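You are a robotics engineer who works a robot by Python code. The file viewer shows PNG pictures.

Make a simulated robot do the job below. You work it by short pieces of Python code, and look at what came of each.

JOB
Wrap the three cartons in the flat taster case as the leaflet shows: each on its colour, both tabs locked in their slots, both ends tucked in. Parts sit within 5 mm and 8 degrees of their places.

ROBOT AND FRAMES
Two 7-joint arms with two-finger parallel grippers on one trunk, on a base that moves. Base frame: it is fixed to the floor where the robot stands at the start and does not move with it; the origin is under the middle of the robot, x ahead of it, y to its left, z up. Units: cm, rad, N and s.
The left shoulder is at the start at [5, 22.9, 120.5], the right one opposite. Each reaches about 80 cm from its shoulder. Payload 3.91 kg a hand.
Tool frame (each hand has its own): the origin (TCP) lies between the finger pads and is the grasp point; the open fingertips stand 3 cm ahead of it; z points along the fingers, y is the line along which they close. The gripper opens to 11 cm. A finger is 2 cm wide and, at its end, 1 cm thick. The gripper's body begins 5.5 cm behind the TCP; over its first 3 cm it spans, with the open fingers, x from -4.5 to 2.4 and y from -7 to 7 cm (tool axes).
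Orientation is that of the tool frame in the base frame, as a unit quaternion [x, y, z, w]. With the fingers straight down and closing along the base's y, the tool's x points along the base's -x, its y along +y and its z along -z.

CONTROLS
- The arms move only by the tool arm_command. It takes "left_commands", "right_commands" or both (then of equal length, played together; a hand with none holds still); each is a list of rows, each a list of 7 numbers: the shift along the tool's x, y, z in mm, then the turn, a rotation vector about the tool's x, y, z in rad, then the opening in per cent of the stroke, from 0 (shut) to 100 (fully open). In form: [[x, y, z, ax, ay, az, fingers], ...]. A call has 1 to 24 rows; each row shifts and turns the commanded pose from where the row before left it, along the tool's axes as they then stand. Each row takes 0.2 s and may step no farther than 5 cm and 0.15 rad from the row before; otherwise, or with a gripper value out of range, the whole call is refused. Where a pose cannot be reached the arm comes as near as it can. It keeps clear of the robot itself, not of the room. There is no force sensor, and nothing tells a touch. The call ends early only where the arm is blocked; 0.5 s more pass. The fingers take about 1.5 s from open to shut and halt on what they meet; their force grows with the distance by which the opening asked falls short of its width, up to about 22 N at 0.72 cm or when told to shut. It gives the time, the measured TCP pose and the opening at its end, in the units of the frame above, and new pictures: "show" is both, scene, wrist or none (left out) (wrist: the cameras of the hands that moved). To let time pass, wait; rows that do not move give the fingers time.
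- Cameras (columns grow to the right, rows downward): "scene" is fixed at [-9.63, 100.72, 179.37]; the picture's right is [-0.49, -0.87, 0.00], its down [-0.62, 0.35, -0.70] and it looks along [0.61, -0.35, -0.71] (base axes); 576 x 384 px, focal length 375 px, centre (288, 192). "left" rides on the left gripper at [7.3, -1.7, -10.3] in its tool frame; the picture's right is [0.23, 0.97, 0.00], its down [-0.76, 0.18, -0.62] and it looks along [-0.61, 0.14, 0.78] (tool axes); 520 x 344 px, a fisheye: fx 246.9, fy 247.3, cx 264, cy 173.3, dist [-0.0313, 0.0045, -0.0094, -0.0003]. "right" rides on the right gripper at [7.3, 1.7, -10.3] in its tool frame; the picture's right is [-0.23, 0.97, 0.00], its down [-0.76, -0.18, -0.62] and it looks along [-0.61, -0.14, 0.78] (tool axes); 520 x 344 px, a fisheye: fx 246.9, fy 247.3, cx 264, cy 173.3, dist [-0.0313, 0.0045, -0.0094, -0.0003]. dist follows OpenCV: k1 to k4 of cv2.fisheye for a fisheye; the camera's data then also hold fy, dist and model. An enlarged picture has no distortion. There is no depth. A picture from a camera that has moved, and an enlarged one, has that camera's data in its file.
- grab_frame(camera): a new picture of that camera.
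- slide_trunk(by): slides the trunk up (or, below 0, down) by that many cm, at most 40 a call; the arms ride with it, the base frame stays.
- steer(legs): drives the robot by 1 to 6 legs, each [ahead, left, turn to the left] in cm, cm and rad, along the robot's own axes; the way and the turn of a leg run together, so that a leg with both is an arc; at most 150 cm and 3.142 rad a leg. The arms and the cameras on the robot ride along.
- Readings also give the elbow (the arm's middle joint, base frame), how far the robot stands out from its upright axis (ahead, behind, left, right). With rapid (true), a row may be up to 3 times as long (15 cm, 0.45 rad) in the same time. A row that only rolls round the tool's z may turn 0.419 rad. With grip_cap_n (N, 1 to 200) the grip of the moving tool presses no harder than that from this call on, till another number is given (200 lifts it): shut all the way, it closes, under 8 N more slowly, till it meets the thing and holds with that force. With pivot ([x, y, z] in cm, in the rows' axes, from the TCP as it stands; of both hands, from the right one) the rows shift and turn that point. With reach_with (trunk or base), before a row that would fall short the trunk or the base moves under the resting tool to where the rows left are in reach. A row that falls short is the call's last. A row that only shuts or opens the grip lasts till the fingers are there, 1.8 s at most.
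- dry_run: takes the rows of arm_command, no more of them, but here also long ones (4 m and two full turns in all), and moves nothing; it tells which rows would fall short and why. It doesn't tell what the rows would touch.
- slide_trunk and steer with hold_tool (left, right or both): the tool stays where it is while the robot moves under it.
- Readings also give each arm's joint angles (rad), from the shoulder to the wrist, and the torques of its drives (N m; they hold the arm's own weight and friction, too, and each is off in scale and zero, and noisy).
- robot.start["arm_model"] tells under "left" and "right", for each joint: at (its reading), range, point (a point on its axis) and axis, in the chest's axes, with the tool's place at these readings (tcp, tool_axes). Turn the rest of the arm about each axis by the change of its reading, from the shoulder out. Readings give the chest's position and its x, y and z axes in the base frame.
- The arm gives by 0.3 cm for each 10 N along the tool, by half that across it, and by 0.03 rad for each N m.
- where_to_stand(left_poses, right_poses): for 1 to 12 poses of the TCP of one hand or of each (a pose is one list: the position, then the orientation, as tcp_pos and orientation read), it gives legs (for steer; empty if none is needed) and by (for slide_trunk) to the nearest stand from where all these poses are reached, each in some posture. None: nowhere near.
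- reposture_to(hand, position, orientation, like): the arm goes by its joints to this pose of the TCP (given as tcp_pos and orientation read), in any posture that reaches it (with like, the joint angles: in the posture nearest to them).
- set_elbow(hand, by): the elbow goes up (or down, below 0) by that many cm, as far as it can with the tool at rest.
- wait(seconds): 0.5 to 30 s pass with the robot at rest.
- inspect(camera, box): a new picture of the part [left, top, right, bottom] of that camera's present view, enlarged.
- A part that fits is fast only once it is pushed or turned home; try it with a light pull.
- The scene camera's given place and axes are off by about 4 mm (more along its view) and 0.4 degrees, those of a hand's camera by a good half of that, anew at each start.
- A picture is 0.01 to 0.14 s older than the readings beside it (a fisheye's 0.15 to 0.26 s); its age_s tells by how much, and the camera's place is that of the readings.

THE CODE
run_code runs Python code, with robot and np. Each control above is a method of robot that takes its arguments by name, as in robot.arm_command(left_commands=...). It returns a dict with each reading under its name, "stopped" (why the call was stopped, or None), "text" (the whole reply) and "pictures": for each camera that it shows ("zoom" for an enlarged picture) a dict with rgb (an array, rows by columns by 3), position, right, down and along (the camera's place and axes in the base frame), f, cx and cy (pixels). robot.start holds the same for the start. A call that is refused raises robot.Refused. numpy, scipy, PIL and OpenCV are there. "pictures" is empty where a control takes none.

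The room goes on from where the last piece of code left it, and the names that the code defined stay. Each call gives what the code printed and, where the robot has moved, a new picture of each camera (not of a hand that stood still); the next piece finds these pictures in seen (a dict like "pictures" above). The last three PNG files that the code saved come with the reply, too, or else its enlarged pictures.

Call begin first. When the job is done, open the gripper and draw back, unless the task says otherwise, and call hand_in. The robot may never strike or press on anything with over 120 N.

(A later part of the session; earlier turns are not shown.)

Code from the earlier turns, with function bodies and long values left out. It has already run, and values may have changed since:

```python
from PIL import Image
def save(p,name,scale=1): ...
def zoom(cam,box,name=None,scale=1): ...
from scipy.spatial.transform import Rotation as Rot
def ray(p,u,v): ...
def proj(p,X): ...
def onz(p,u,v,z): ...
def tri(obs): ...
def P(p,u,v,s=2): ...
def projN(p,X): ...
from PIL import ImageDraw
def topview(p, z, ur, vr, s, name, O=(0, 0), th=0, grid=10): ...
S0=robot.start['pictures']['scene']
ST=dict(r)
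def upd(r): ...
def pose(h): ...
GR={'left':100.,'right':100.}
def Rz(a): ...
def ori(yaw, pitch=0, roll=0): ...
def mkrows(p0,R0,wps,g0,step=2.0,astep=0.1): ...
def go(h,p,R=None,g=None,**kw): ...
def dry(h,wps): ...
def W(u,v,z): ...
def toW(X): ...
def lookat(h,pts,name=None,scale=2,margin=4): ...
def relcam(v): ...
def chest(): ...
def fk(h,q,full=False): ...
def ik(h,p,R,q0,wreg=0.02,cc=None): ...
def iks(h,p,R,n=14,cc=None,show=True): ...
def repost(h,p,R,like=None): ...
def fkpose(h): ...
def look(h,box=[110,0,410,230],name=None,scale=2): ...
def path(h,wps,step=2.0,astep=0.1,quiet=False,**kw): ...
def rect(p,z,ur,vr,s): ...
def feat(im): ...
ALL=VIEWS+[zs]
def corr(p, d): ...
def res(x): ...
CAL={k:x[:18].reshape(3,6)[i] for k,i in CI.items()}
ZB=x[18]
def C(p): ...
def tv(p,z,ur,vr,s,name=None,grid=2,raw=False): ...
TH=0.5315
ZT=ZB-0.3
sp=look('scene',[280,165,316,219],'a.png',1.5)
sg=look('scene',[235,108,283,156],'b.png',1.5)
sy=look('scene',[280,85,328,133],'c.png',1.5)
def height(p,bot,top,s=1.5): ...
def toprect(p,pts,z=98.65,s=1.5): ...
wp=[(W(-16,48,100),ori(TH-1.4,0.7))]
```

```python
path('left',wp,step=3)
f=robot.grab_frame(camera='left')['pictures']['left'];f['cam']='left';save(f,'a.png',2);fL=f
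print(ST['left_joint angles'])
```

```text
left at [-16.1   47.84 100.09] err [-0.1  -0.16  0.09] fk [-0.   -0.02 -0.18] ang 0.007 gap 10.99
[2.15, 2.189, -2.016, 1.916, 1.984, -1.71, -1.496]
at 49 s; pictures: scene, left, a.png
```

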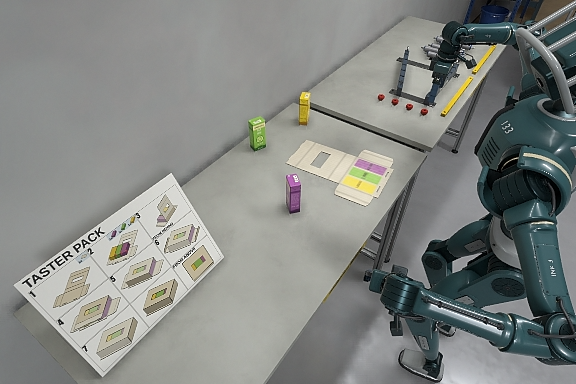

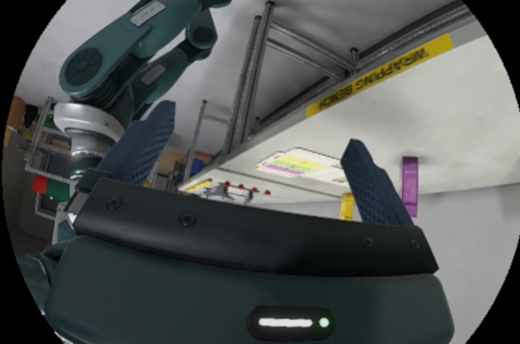

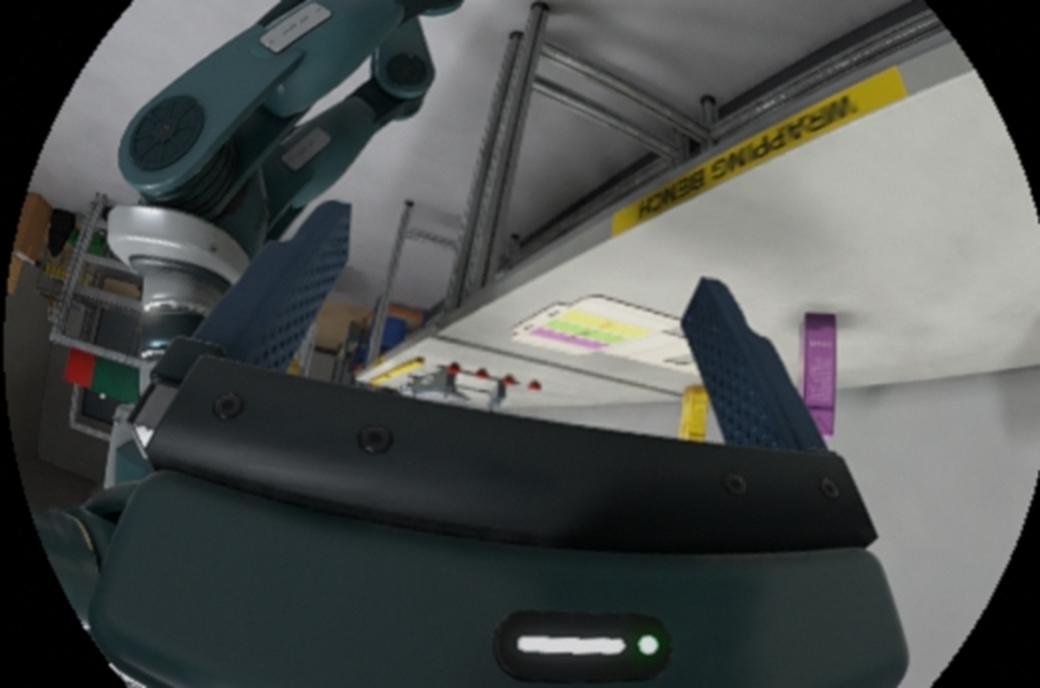

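```python
path('left',[(W(-14,40,112),ori(TH)),(W(-2,28,114),ori(TH))],step=3)
print(ST['left_joint angles'])
tv(ALL[0],ZT,(-14,10),(-30,20),16,'a.png')
FL=Rot.from_euler('z',np.pi)
def cc_at(u,v,z): return (W(u,v,z),Rz(TH).as_matrix())
def grasp(c,yaw,p,back=1.7,z=92.6,flip=True):
    R=ori(TH+yaw,p)*(FL if flip else Rot.identity())
    return W(c[0]-back*np.cos(yaw),c[1]-back*np.sin(yaw),z),R
for zc in(120,110):
    print(zc);cc=cc_at(-28,6,zc)
    iks('left',*grasp((52.1,5.1),np.radians(-26.7),np.radians(72)),cc=cc)
    print('place');iks('left',W(8.25,0,89.7),ori(TH,np.radians(-18))*FL,cc=cc)
```

```text
left at [ -1.93  28.03 113.72] err [ 0.07  0.03 -0.28] fk [-0.06 -0.02  0.1 ] ang 0.003 gap 10.99
[1.92, 1.103, -1.55, 2.082, 1.874, -1.778, 1.026]
120
place
left [ 1.35  0.06 -1.7   1.43  1.68 -1.47 -1.78] margin 0.46 j2 elbow [  7.28  28.8  113.08]
left [ 1.41  0.05 -1.77  1.44 -1.39  1.4   1.35] margin 0.45 j2 elbow [  7.61  28.53 114.73]
110
left [ 1.36 -0.04 -1.49  0.43 -1.79  0.16  0.05] margin 0.36 j2 elbow [  7.22  25.73 103.56]
left [ 1.27 -0.06 -1.07  0.43 -2.06  0.24 -0.11] margin 0.34 j2 elbow [  6.71  25.17 101.73]
left [ 1.17 -0.18 -0.37  0.43  0.69 -0.37  2.7 ] margin 0.22 j2 elbow [ 5.7  22.73 99.83]
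left [ 1.41 -0.04 -1.74  0.44  1.52 -0.1  -3.  ] margin 0.00 j7 elbow [  7.45  25.74 104.72]
left [ 1.53 -0.4   2.36  0.43 -0.73 -0.36  1.42] margin 0.00 j2 elbow [  5.99  18.07 107.31]
left [ 1.53 -0.4   2.36  0.43  2.42  0.36 -1.72] margin 0.00 j2 elbow [  5.99  18.07 107.31]
place
left [ 1.59  0.08 -1.67  1.51  1.91 -1.52 -1.73] margin 0.48 j2 elbow [  8.06  29.32 110.56]
left [ 1.68  0.06 -1.77  1.51 -1.13  1.44  1.38] margin 0.47 j2 elbow [  7.91  28.95 113.08]
at 54 s; pictures: scene, left, a.png
```

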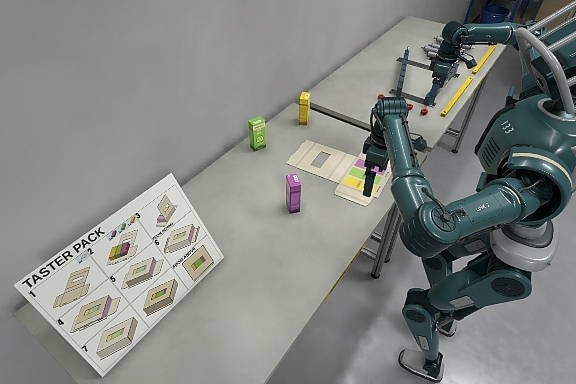

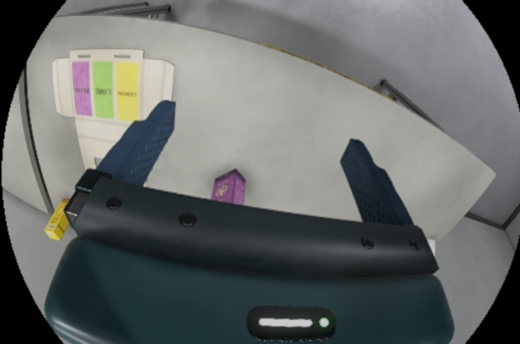

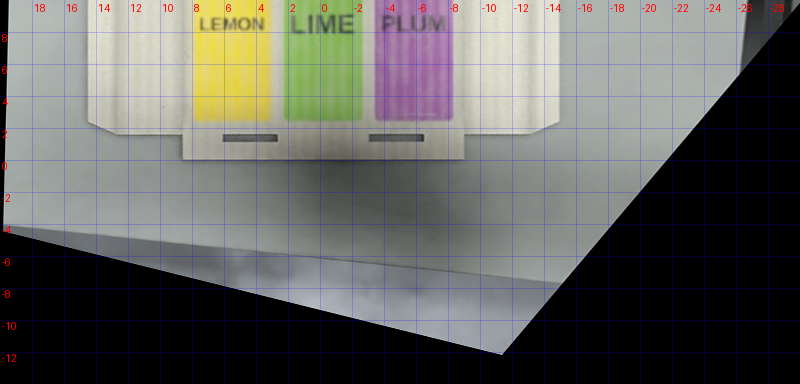

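```python
t0=ST['time_s']
r=upd(robot.steer(legs=[[5,3,0.017]]));print(r['stopped'],r['time_s']-t0,toW(chest()[0]));t0=r['time_s']
print([l for l in r['text'].split('\n') if not l.startswith(('left_','right_'))])
if not r['stopped']:
    r=upd(robot.steer(legs=[[6,0,0]]));print(r['stopped'],r['time_s']-t0,toW(chest()[0]))
    print([l for l in r['text'].split('\n') if not l.startswith(('left_','right_'))])
```

```text
None 1.3000000000000043 [-34.39   5.56 120.47]
['time_s: 55.2', 'trunk travel left (down, up): [-42.5, 7.8]', 'robot x, y, heading: [25.82, 8.14, 0.536]', 'stands out: [41.6, 29.5, 55.9, 58.5]', 'chest position: [25.65, 8.16, 120.47]', 'chest axes: [[0.8611, 0.5084, -0.0006], [-0.5084, 0.8611, -0.0005], [0.0003, 0.0007, 1.0]]']
None 1.1999999999999957 [-28.41   5.4  120.62]
['time_s: 56.4', 'trunk travel left (down, up): [-42.5, 7.8]', 'robot x, y, heading: [30.5, 11.25, 0.537]', 'stands out: [41.6, 29.5, 55.9, 58.6]', 'chest position: [30.89, 11.05, 120.62]', 'chest axes: [[0.8602, 0.51, -0.0007], [-0.51, 0.8602, 0.0], [0.0006, 0.0004, 1.0]]']
at 56 s; pictures: scene, right, left
```

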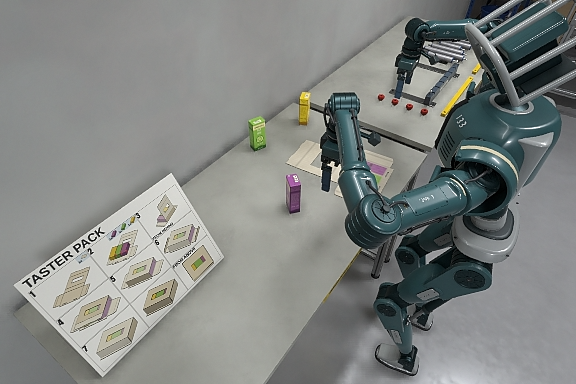

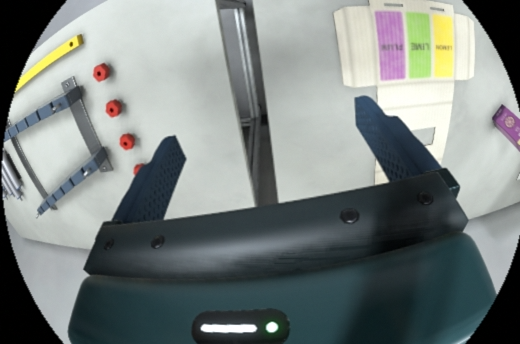

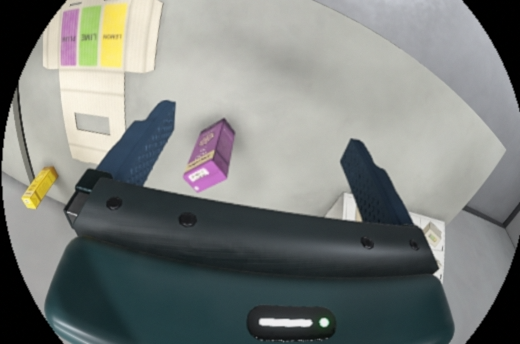

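```python
def boxpts(c,yaw,z0=ZT,dims=(3.7,5.5,12.8)):
    return np.array([W(c[0]+a*dims[0]/2*np.cos(yaw)-b*dims[1]/2*np.sin(yaw),c[1]+a*dims[0]/2*np.sin(yaw)+b*dims[1]/2*np.cos(yaw),z0+k*dims[2]) for k in(0,1) for a,b in((1,1),(1,-1),(-1,-1),(-1,1))])
def over(p,boxes,name,scale=2,lines=()):
    I=Image.fromarray(np.asarray(p['rgb']).astype('uint8'));I=I.resize((int(I.width*scale),int(I.height*scale)),Image.LANCZOS);D=ImageDraw.Draw(I)
    for B in boxes:
        uv=projN(C(p),B)*scale
        for a,b in[(0,1),(1,2),(2,3),(3,0),(4,5),(5,6),(6,7),(7,4),(0,4),(1,5),(2,6),(3,7)]: D.line([*uv[a],*uv[b]],fill=(255,0,0))
    for L in lines:
        uv=projN(C(p),np.array(L))*scale;D.line([tuple(x) for x in uv],fill=(0,0,255))
    if name: I.save(name)
    return I
BP=boxpts((23.74,27.17),np.radians(44.7))
v=lookat('left',BP,margin=10);over(v,[BP],'a.png',1.5)
print(ST['right_joint angles'])
for fl in(True,False):
    print(fl)
    iks('right',*grasp((23.74,27.17),np.radians(44.7),np.radians(72 if fl else 55),flip=fl))
    print('place');iks('right',W(8.25,-5.6,89.7),ori(TH,np.radians(-18 if fl else -35))*(FL if fl else Rot.identity()))
```

```text
[2.253, 1.262, -1.969, 2.128, -1.271, 1.688, -2.299]
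True
right [ 0.99  0.   -1.57  1.34 -0.21 -0.61 -1.8 ] margin 0.41 j2 elbow [  2.49 -15.5  103.45]
place
right [ 1.42  0.57 -1.8   1.79 -1.46  1.41  1.2 ] margin 0.60 j6 elbow [  3.51 -32.46 116.11]
right [ 1.37  0.58 -1.73  1.79  1.64 -1.45 -1.94] margin 0.55 j6 elbow [  3.16 -32.67 114.88]
False
right [ 0.89 -0.08 -1.29  1.32  0.3  -0.85  0.67] margin 0.32 j2 elbow [  0.99 -13.1  101.79]
right [ 1.27 -0.06 -1.76  1.32 -2.72  0.71 -1.96] margin 0.14 j5 elbow [  5.95 -13.55 111.01]
place
right [ 1.4   0.48 -1.82  1.53 -1.18  1.55 -2.14] margin 0.46 j6 elbow [  4.62 -29.95 115.25]
right [ 1.36  0.49 -1.77  1.53  1.92 -1.58  1.02] margin 0.43 j6 elbow [  4.35 -30.13 114.37]
at 56 s; pictures: a.png
```

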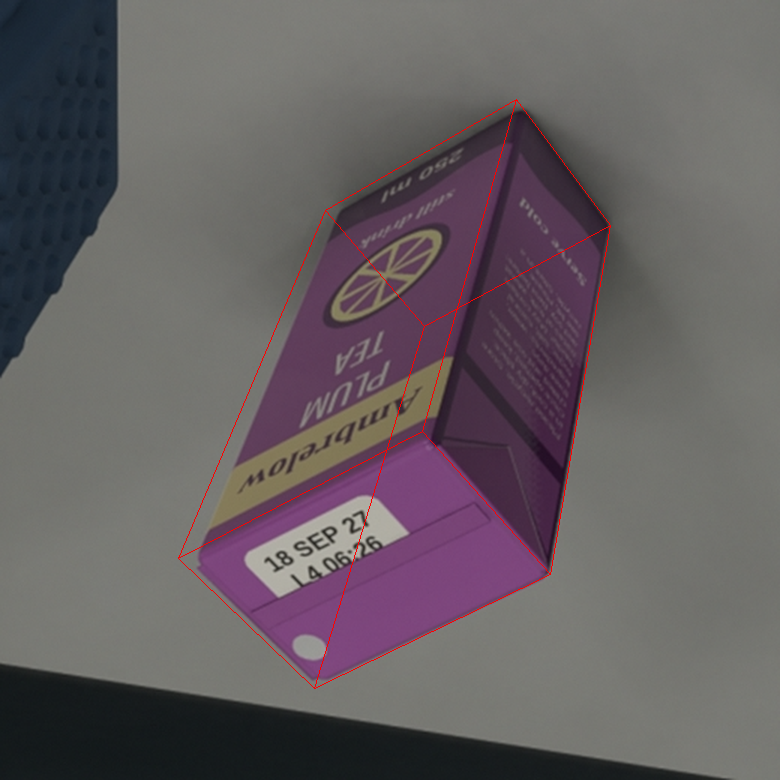

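```python
go('left',W(-2,46,114),ori(TH),step=3)
go('right',W(6,-15,116),ori(TH),step=3)
q,e,m,el=ik('right',W(6,-15,116),ori(TH)*FL,[1.37,0.58,-1.73,1.79,1.64,-1.45,-1.94]);print(q,e,m)
repost('right',W(6,-15,116),ori(TH)*FL,q)
cP=(23.8,27.35);yP=np.radians(44.7);PG=np.radians(72)
pg,Rg=grasp(cP,yP,PG);pre=pg-Rg.apply([0,0,9])
dry('right',[(W(12,12,106),Rg),(pre,Rg),(pg,Rg),(pg+[0,0,10],Rg),(W(8.25,-5.6,100),ori(TH,PG-np.pi/2)*FL),(W(8.25,-5.6,89.7),None)])
```

```text
left at [ -2.08  46.25 114.12] err [-0.08  0.25  0.12] fk [ 0.14 -0.19  0.02] ang 0.007 gap 10.99
right at [  6.2  -15.18 116.12] err [ 0.2  -0.18  0.12] fk [-0.14  0.07  0.08] ang 0.005 gap 11.02
[ 2.11  0.97 -1.67  2.14  2.02 -1.7  -1.95] 0.0002741075542570573 [0.85 1.37 0.89 0.37 0.85 0.31 1.05]
right repost [  6.02 -14.97 116.01] [2.066, 0.972, -1.618, 2.14, 2.005, -1.724, -1.944] None
every row is in reach
at 64 s; pictures: scene, right, left
```

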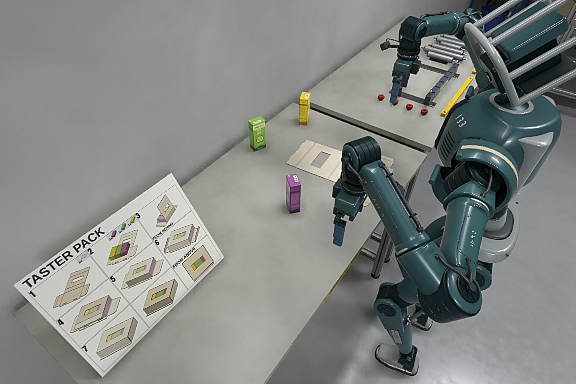

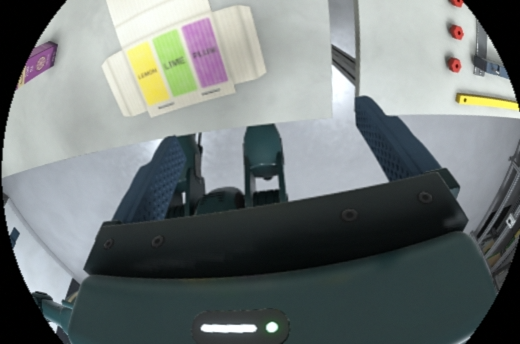

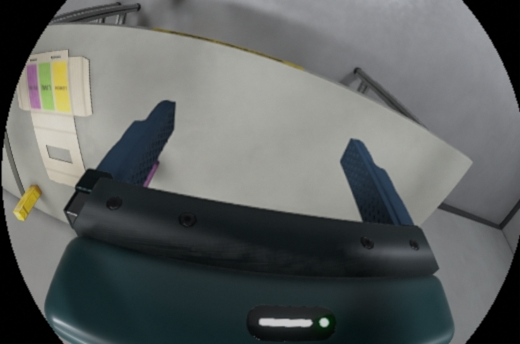

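```python
go('left',W(-12,52,110),ori(TH),step=3)
go('right',W(12,12,106),Rg,step=3);print(ST['right_joint angles'],toW(ST['right_elbow']))
go('right',pre,Rg,step=2);print(ST['right_joint angles'],toW(ST['right_elbow']))
BP=boxpts(cP,yP)
v=lookat('right',BP,margin=25);over(v,[BP],'a.png',1.5)
```

```text
left at [-12.16  52.01 109.97] err [-0.16  0.01 -0.03] fk [-0.06 -0.07  0.03] ang 0.005 gap 10.99
right at [ 12.18  12.15 106.2 ] err [0.18 0.15 0.2 ] fk [-0.07 -0.16 -0.04] ang 0.004 gap 11.02
[1.471, 0.469, -1.805, 2.269, 0.026, -1.037, -1.576] [  5.08 -29.76 117.04]
right at [16.34 20.03 95.41] err [-0.17 -0.11  0.03] fk [ 0.07 -0.08 -0.11] ang 0.002 gap 11.02
[1.232, 0.199, -1.866, 1.791, -0.222, -0.88, -1.489] [  5.76 -21.71 109.79]
at 71 s; pictures: scene, right, left, a.png
```

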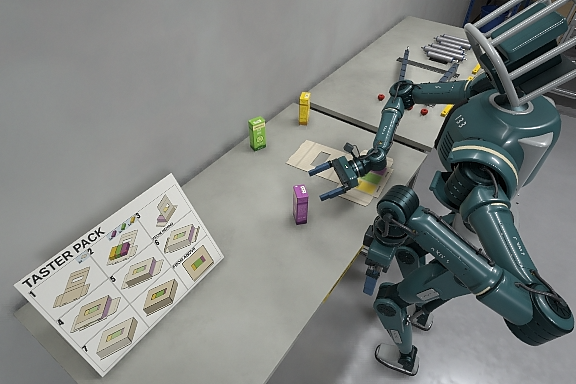

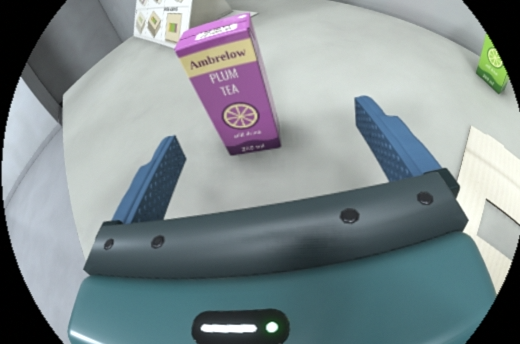

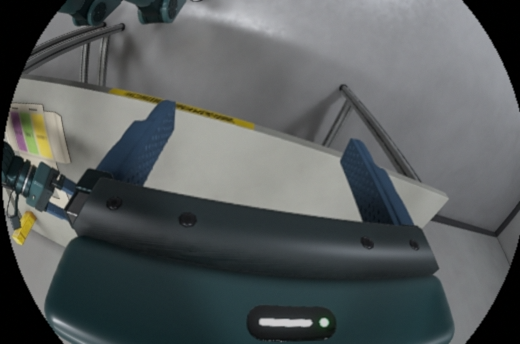

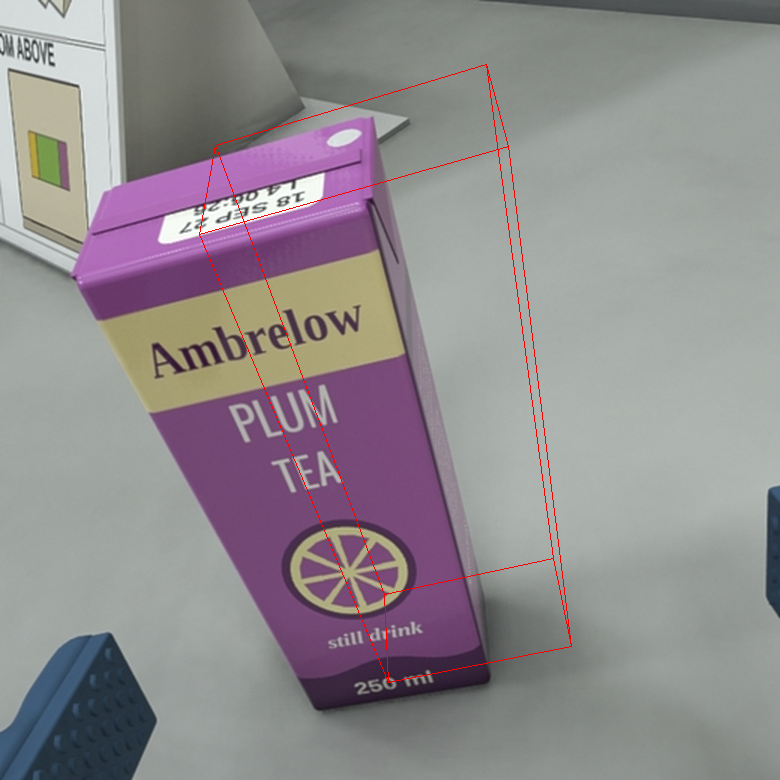

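```python
sp=look('scene',[283,175,319,229],'a.png',1.5)
f=robot.grab_frame(camera='scene')['pictures']['scene']
dimg=np.abs(f['rgb'].astype(int)-S0['rgb'].astype(int)).max(-1)
Image.fromarray(np.clip(dimg*3,0,255).astype('uint8')).resize((1152,768)).save('b.png')
print(toW(onz(C(v),316/1.5,709/1.5,ZT)),toW(onz(C(v),490/1.5,680/1.5,ZT)))
print(ST['text'])
```

```text
[18.61 29.27 85.82] [22.23 25.39 85.82]
time_s: 71.2
left_tcp_pos: [21.35, 59.32, 109.85]
left_orientation: [-0.264, 0.965, -0.002, 0.0]
left_finger_gap: 10.99
left_joint angles: [1.723, 2.199, -1.304, 2.342, 1.785, -1.913, 0.164]
left_joint torques: [-1.48, -2.08, 4.07, -1.17, 0.11, -0.04, -0.05]
left_elbow: [-4.17, 47.81, 118.32]
right_tcp_pos: [62.05, 46.34, 95.41]
right_orientation: [0.641, 0.494, 0.465, -0.359]
right_finger_gap: 11.02
right_joint angles: [1.232, 0.199, -1.866, 1.791, -0.222, -0.88, -1.489]
right_joint torques: [11.95, -4.17, 7.3, 3.35, -0.67, 0.06, 0.17]
right_elbow: [74.08, 5.0, 109.79]
right joints allow a turn about the tool's z of: [2.967, -2.443]
trunk travel left (down, up): [-42.5, 7.8]
robot x, y, heading: [30.53, 11.27, 0.537]
stands out: [51.6, 29.5, 55.3, 32.7]
chest position: [30.87, 11.12, 120.46]
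chest axes: [[0.8602, 0.51, 0.0], [-0.51, 0.8602, -0.0001], [0.0, 0.0001, 1.0]]
at 71 s; pictures: a.png, b.png
```

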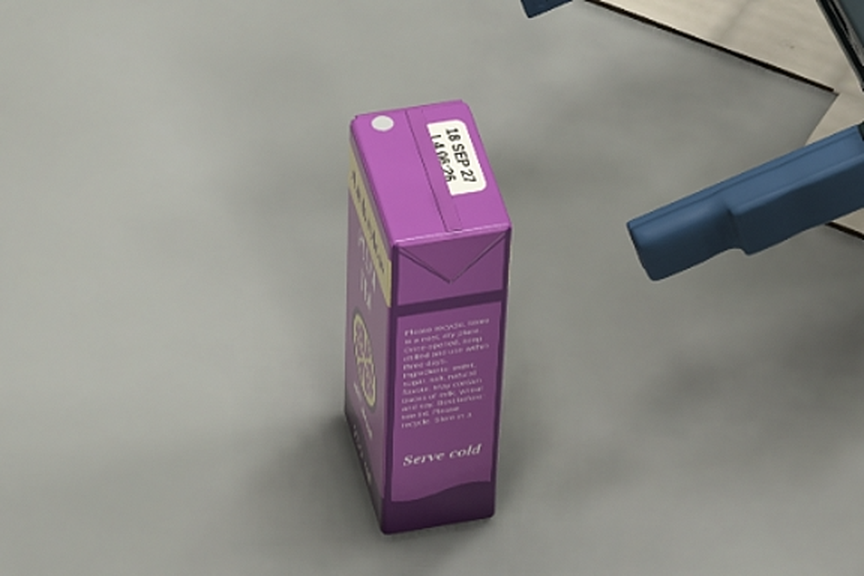

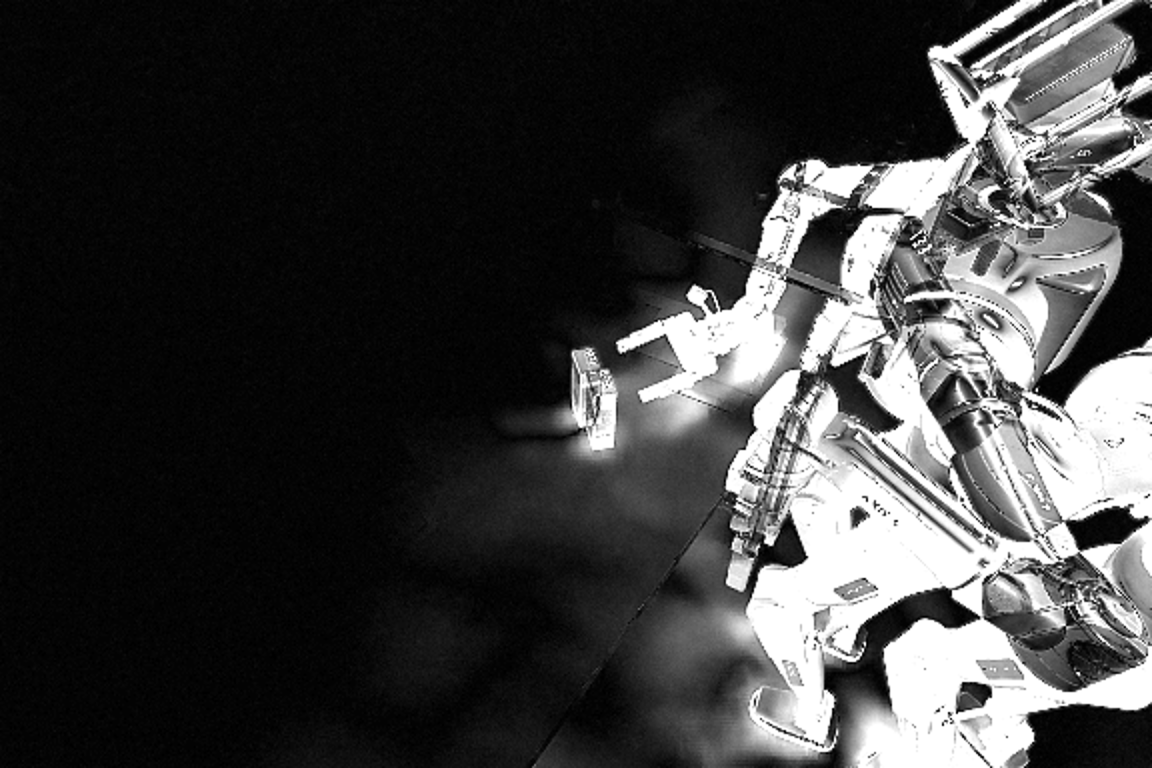

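```python
toprect(sp,[(392,242),(350,115),(467,100),(511,226)])
cP=(21.7,28.65);yP=np.radians(44)
pg,Rg=grasp(cP,yP,PG);pre=pg-Rg.apply([0,0,5.5])
go('right',pre,Rg,step=1.5)
BP=boxpts(cP,yP)
v=lookat('right',BP,margin=25);over(v,[BP],'a.png',1.5)
s_=lookat('scene',BP,margin=10);over(s_,[BP],'b.png',1.5)
```

```text
[19.36 30.33] w 5.33 -48.1 d 3.49 -139.7
right at [16.72 23.73 94.18] err [ 0.   -0.11 -0.12] fk [ 0.02 -0.02  0.  ] ang 0.002 gap 11.02
at 72 s; pictures: scene, right, a.png, b.png
```

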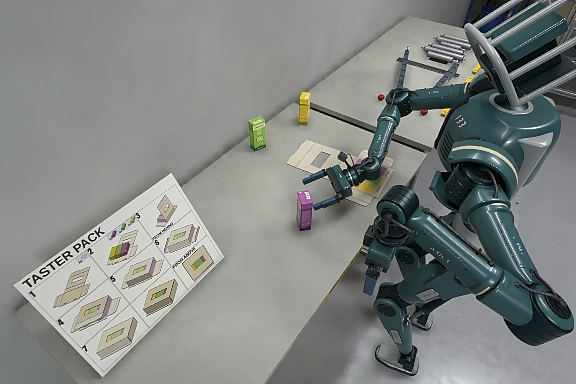

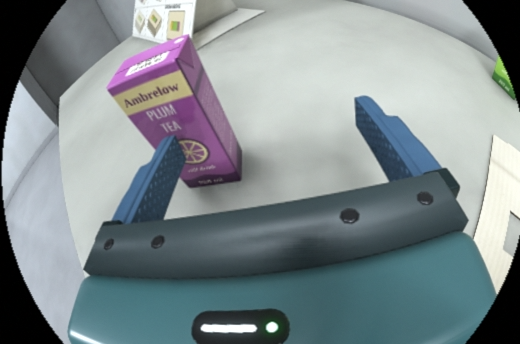

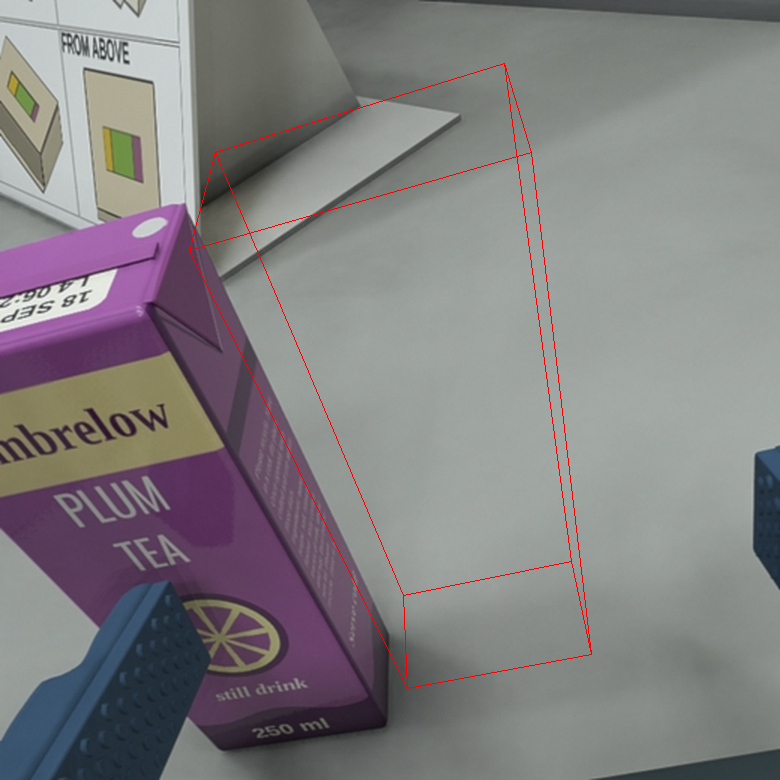

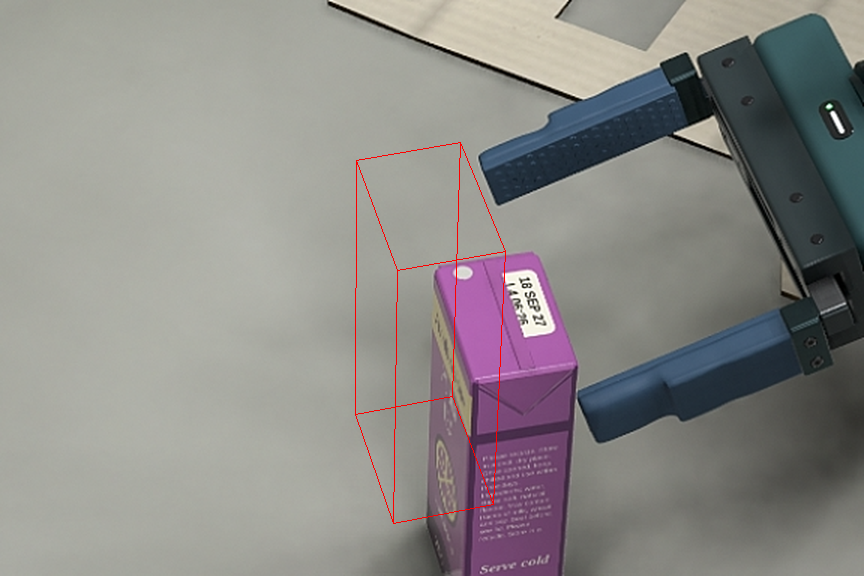

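```python
go('right',pre-Rg.apply([0,0,7]),Rg,step=2)
def purple_px():
    f=robot.grab_frame(camera='scene')['pictures']['scene'];im=f['rgb'].astype(int)[175:280,270:345]
    m=(im[...,0]>im[...,1]+30)&(im[...,2]>im[...,1]+30);y,x=np.nonzero(m);return x.mean()+270,y.mean()+175,m.sum()
for i in range(4):
    print(purple_px());upd(robot.wait(seconds=1))
sp=look('scene',[287,183,323,237],'a.png',1.5)
```

```text
right at [12.   19.22 96.47] err [0.08 0.01 0.01] fk [-0.05  0.01 -0.02] ang 0.003 gap 11.02
(np.float64(304.9398734177215), np.float64(208.41772151898735), np.int64(316))
(np.float64(304.8864353312303), np.float64(208.5646687697161), np.int64(317))
(np.float64(304.8930817610063), np.float64(208.5062893081761), np.int64(318))
(np.float64(304.93375394321765), np.float64(208.45741324921136), np.int64(317))
at 78 s; pictures: scene, right, a.png
```

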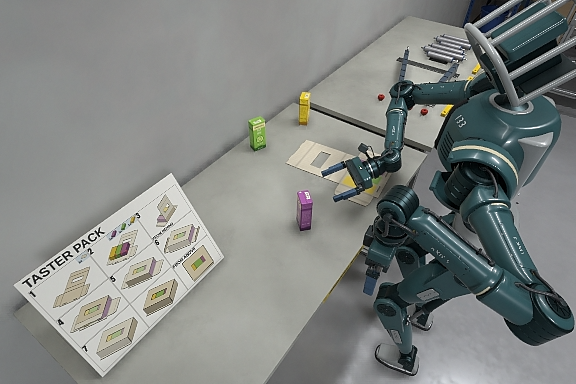

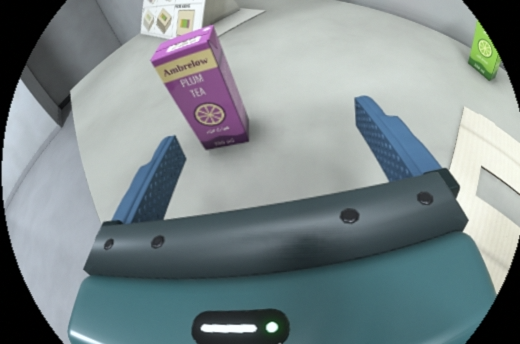

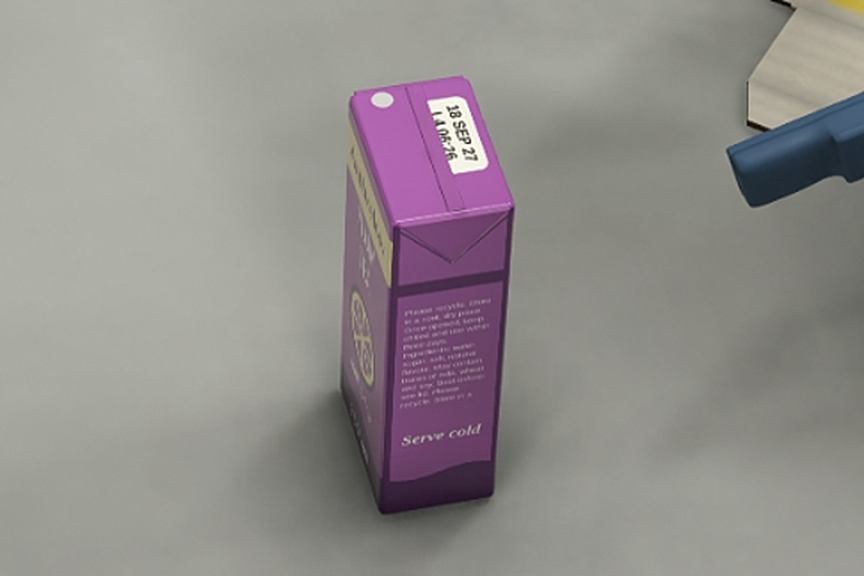

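```python
toprect(sp,[(392,224),(349,93),(468,75),(515,206)])
X=np.array([toW(onz(C(sp),u/1.5,v/1.5,98.65)) for u,v in [(392,224),(349,93),(468,75),(515,206)]]).mean(0)
cP=(X[0]+0.05,X[1]+0.15);yP=np.radians(41)
pg,Rg=grasp(cP,yP,PG)
path('right',[(pg-Rg.apply([0,0,10]),Rg),(pg-Rg.apply([0,0,5.5]),Rg)],step=1.5)
upd(robot.wait(seconds=1))
BP=boxpts(cP,yP)
v=lookat('right',BP,margin=25);over(v,[BP],'a.png',1.5)
s_=lookat('scene',BP,margin=10);over(s_,[BP],'b.png',1.5)
```

```text
[17.05 31.99] w 5.34 -48.2 d 3.55 -138.5
right at [11.66 27.51 94.2 ] err [-0.21 -0.08 -0.1 ] fk [ 0.04 -0.04 -0.1 ] ang 0.008 gap 11.02
at 81 s; pictures: scene, right, a.png, b.png
```

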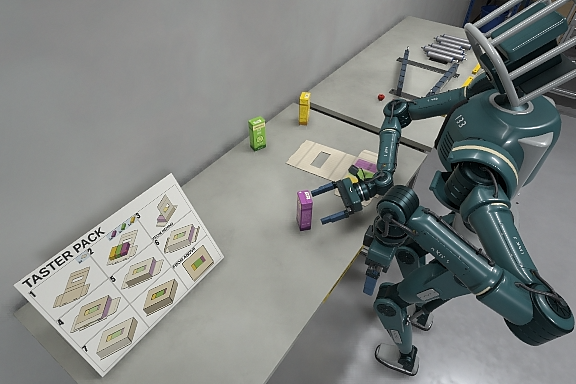

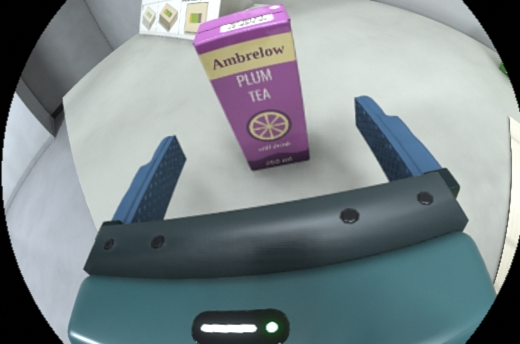

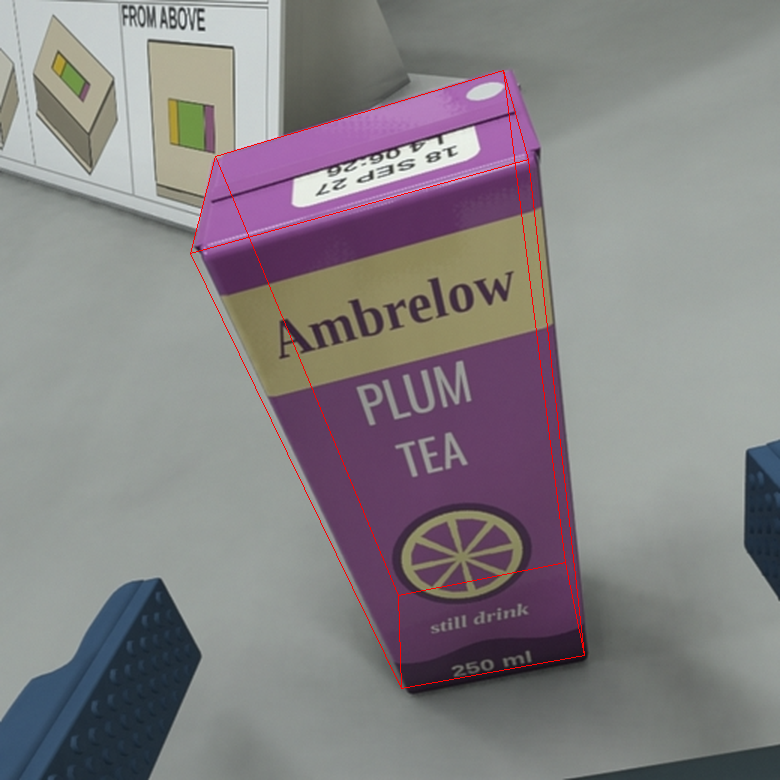

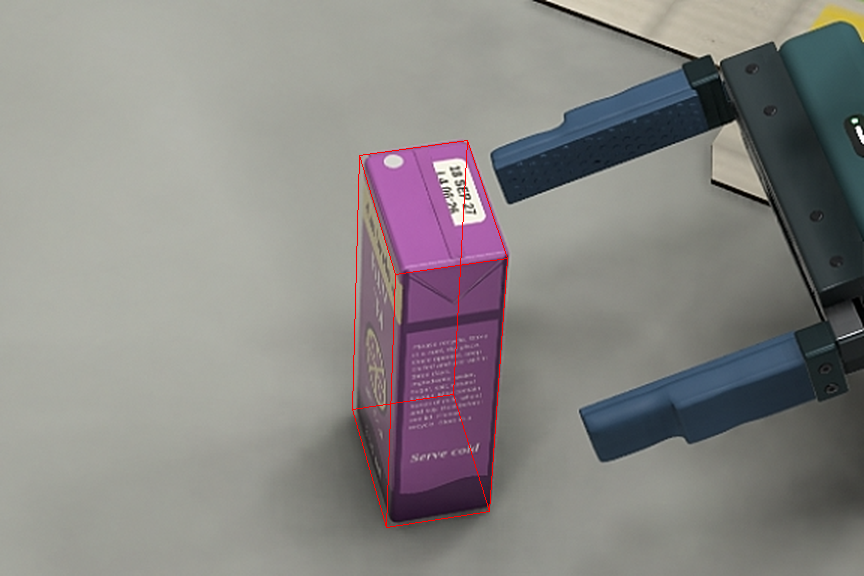

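```python
pg,Rg=grasp(cP,yP,PG,back=1.85)
go('right',pg,Rg,step=1.2)
def grip(h,g,cap=None,n=1):
    kw={} if cap is None else {'grip_cap_n':cap}
    r=upd(robot.arm_command(**{h+'_commands':[[0,0,0,0,0,0,g]]*n},**kw));GR[h]=g;print(h,'gap',ST[h+'_finger_gap'],r['stopped']);return r
grip('right',0,16,3)
pH,RH=pose('right');pH=(pH+fkpose('right')[0])/2
v=lookat('right',BP,margin=25);over(v,[BP],'a.png',1.5);vg=v
go('right',pg+[0,0,8],Rg,step=1.5)
v=lookat('right',BP+[0,0,8],margin=25);over(v,[BP+[0,0,8]],'b.png',1.5)
```

```text
right at [15.92 31.07 92.61] err [0.22 0.15 0.01] fk [ 0.04 -0.05  0.02] ang 0.007 gap 11.02
right gap 5.39 None
right at [ 15.63  30.94 100.77] err [-0.07  0.02  0.17] fk [ 0.01 -0.12 -0.09] ang 0.002 gap 5.39
at 86 s; pictures: scene, right, a.png, b.png
```

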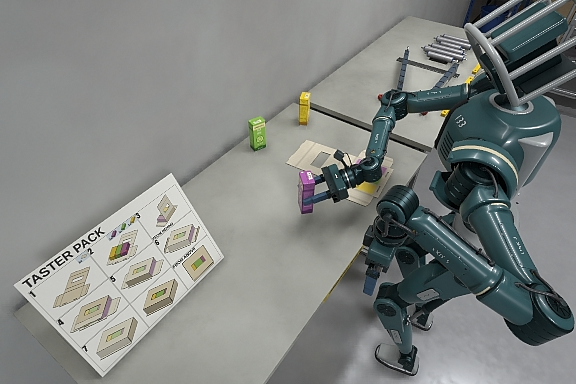

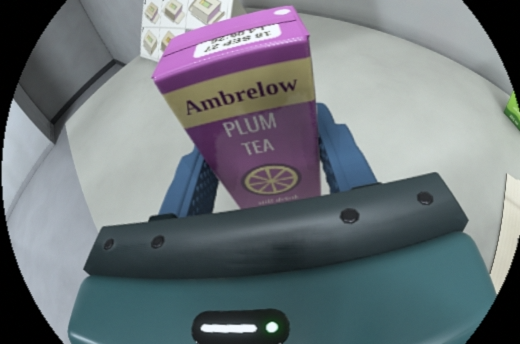

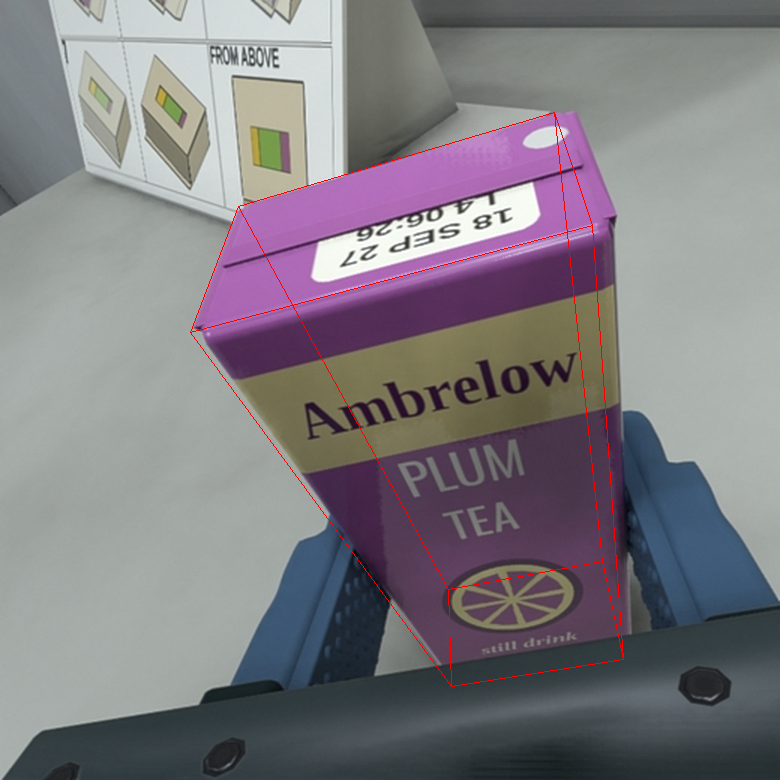

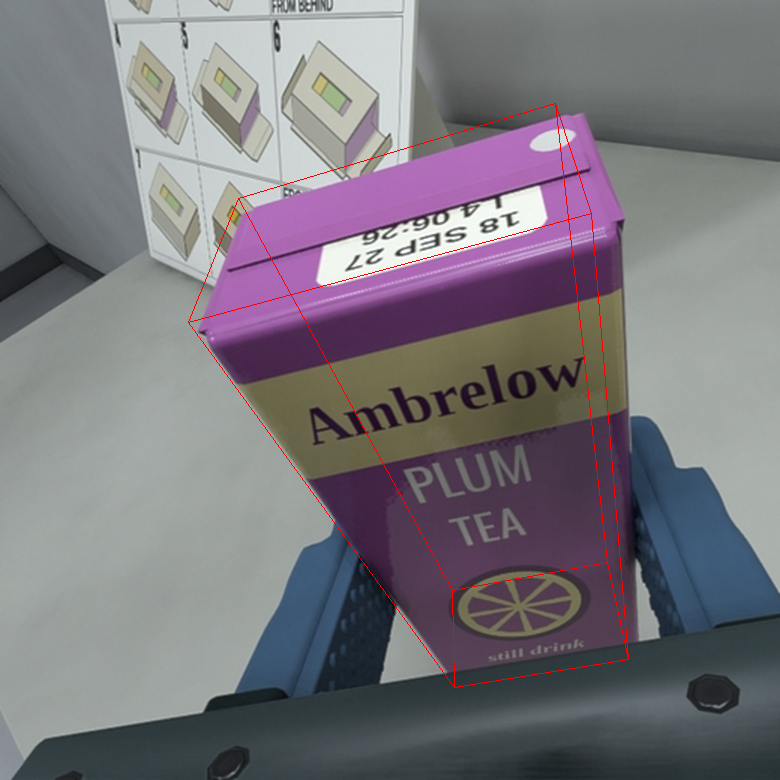

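```python
RP=ori(TH,PG-np.pi/2)*FL
path('right',[(W(12,12,103),ori(TH+0.3,0.5)*FL),(W(8.63,-5.62,98),RP),(W(8.63,-5.62,91.3),RP)],step=2,astep=0.08)
upd(robot.wait(seconds=0.5))
print(ST['right_joint angles'])
def lying(u,v,z0=ZB,yaw=0): return boxpts((u,v),yaw,z0,(12.8,5.5,3.7))
def fld(v): return [W(2.4,v-2.42,ZB),W(14.1,v-2.42,ZB),W(14.1,v+2.42,ZB),W(2.4,v+2.42,ZB),W(2.4,v-2.42,ZB)]
BASE=[W(0,-8.72,ZB),W(14.95,-8.72,ZB),W(14.95,8.72,ZB),W(0,8.72,ZB),W(0,-8.72,ZB)]
B=lying(8.25,-5.62,ZB+1.5)
v=lookat('right',list(B)+BASE,margin=15);over(v,[B],'a.png',2,[BASE,fld(0),fld(5.62),fld(-5.62)])
s_=lookat('scene',list(B)+BASE,margin=6);over(s_,[B],'b.png',2,[BASE,fld(0),fld(5.62),fld(-5.62)])
```

```text
right at [ 8.6  -5.71 91.08] err [-0.03 -0.09 -0.22] fk [-0.03  0.01  0.09] ang 0.007 gap 5.39
[1.168, 0.586, -1.435, 1.798, 1.513, -1.674, -1.936]
at 93 s; pictures: scene, right, a.png, b.png
```

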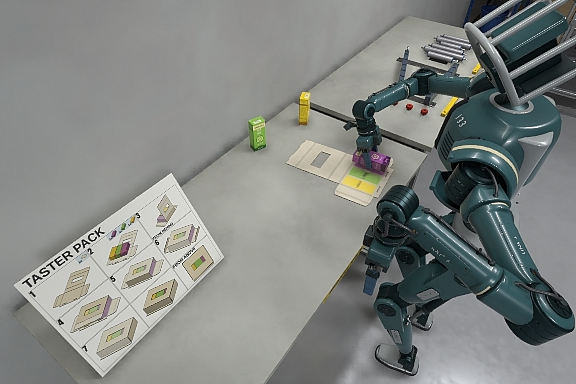

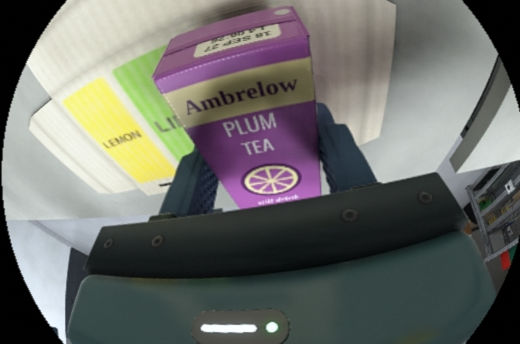

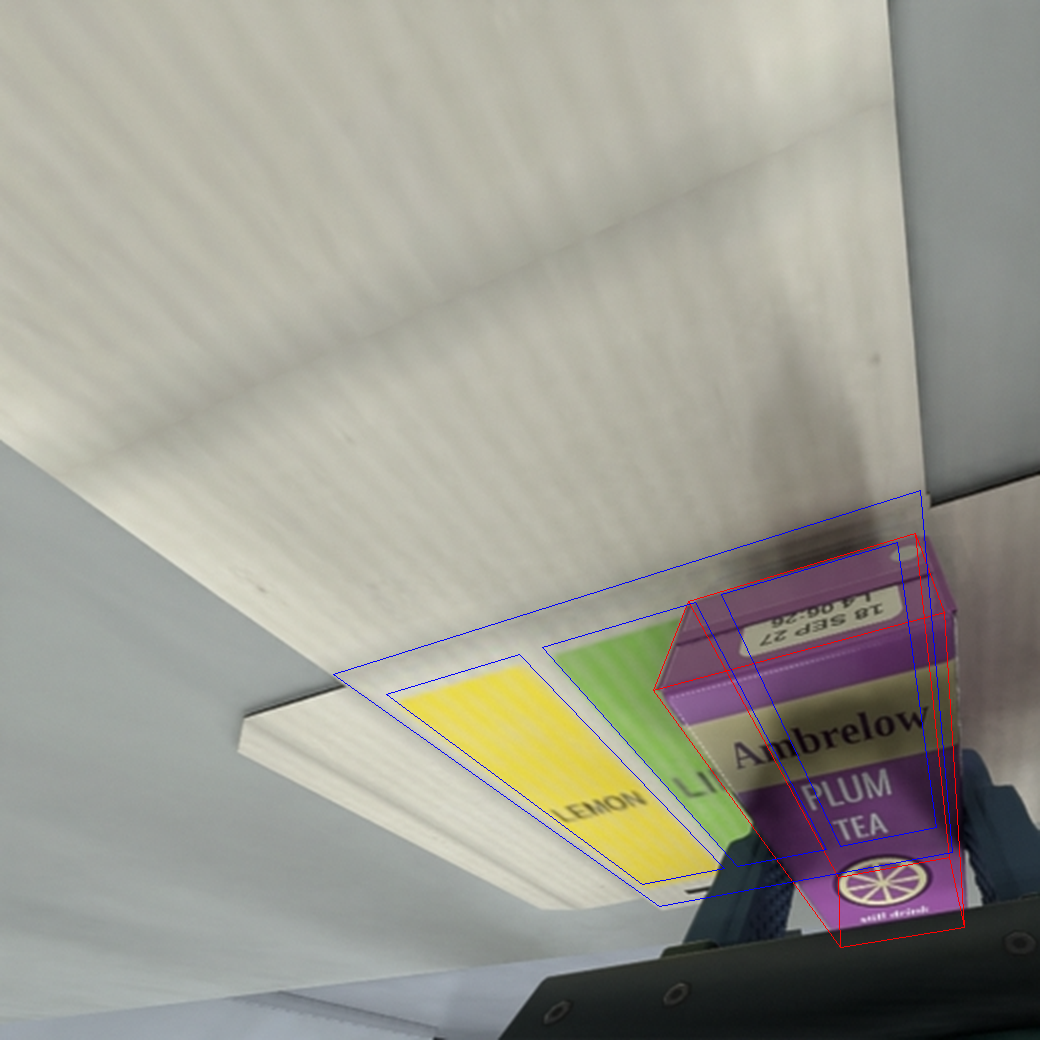

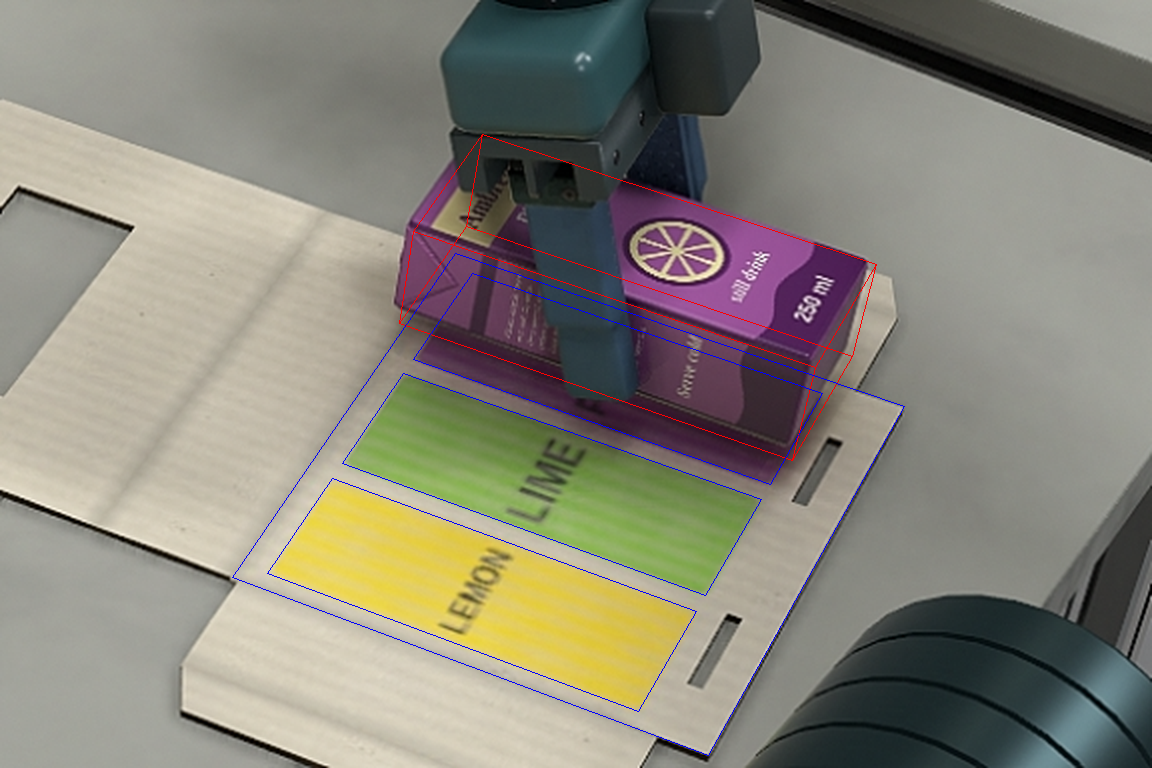

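```python
def fpose(h):
    p,R=pose(h);p2,R2=fkpose(h);return (p+p2)/2,Rot.from_rotvec((R2*R.inv()).as_rotvec()*0.7)*R
def path(h,wps,step=2.0,astep=0.1,quiet=False,**kw):
    p0,R0=fpose(h)
    rows,g=mkrows(p0,R0,wps,GR[h],step,astep)
    ok=True
    for i in range(0,len(rows),24):
        r=upd(robot.arm_command(**{h+'_commands':rows[i:i+24]},**kw)); GR[h]=rows[i:i+24][-1][6]
        if r['stopped'] or 'short' in r['text']:
            print('STOPPED',r['stopped'],[l for l in r['text'].split('\n') if 'short' in l or 'block' in l]);ok=False;break
    p,R=fpose(h)
    tp=[w[0] for w in wps if w[0] is not None]; tR=[w[1] for w in wps if w[1] is not None]
    if not quiet: print(h,'at',toW(p),'err',(toW(p)-toW(tp[-1])) if tp else '','ang %.3f'%((R.inv()*tR[-1]).magnitude()) if tR else '','gap',ST[h+'_finger_gap'])
    if not ok: raise RuntimeError('move ended early')
    return r
go('right',W(8.45,-5.55,89.75),RP,step=0.5)
grip('right',62)
go('right',W(9,-5.55,97),RP,step=1.5)
s_=lookat('scene',list(B)+BASE,margin=6);B=lying(8.25,-5.62);over(s_,[B],'b.png',2,[BASE,fld(0),fld(5.62),fld(-5.62)])
go('right',W(1,-4,104),ori(TH,-0.35)*FL,100,step=2)
v=lookat('right',list(B)+BASE,margin=10);over(v,[B],'a.png',2,[BASE,fld(0),fld(5.62),fld(-5.62)])
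```

```text
right at [ 8.55 -5.49 89.78] err [0.1  0.06 0.03] ang 0.004 gap 5.39
right gap 6.89 None
right at [ 9.07 -5.64 96.96] err [ 0.07 -0.09 -0.04] ang 0.007 gap 6.89
right at [  0.86  -3.88 104.06] err [-0.14  0.12  0.06] ang 0.004 gap 11.01
at 98 s; pictures: scene, right, b.png, a.png
```

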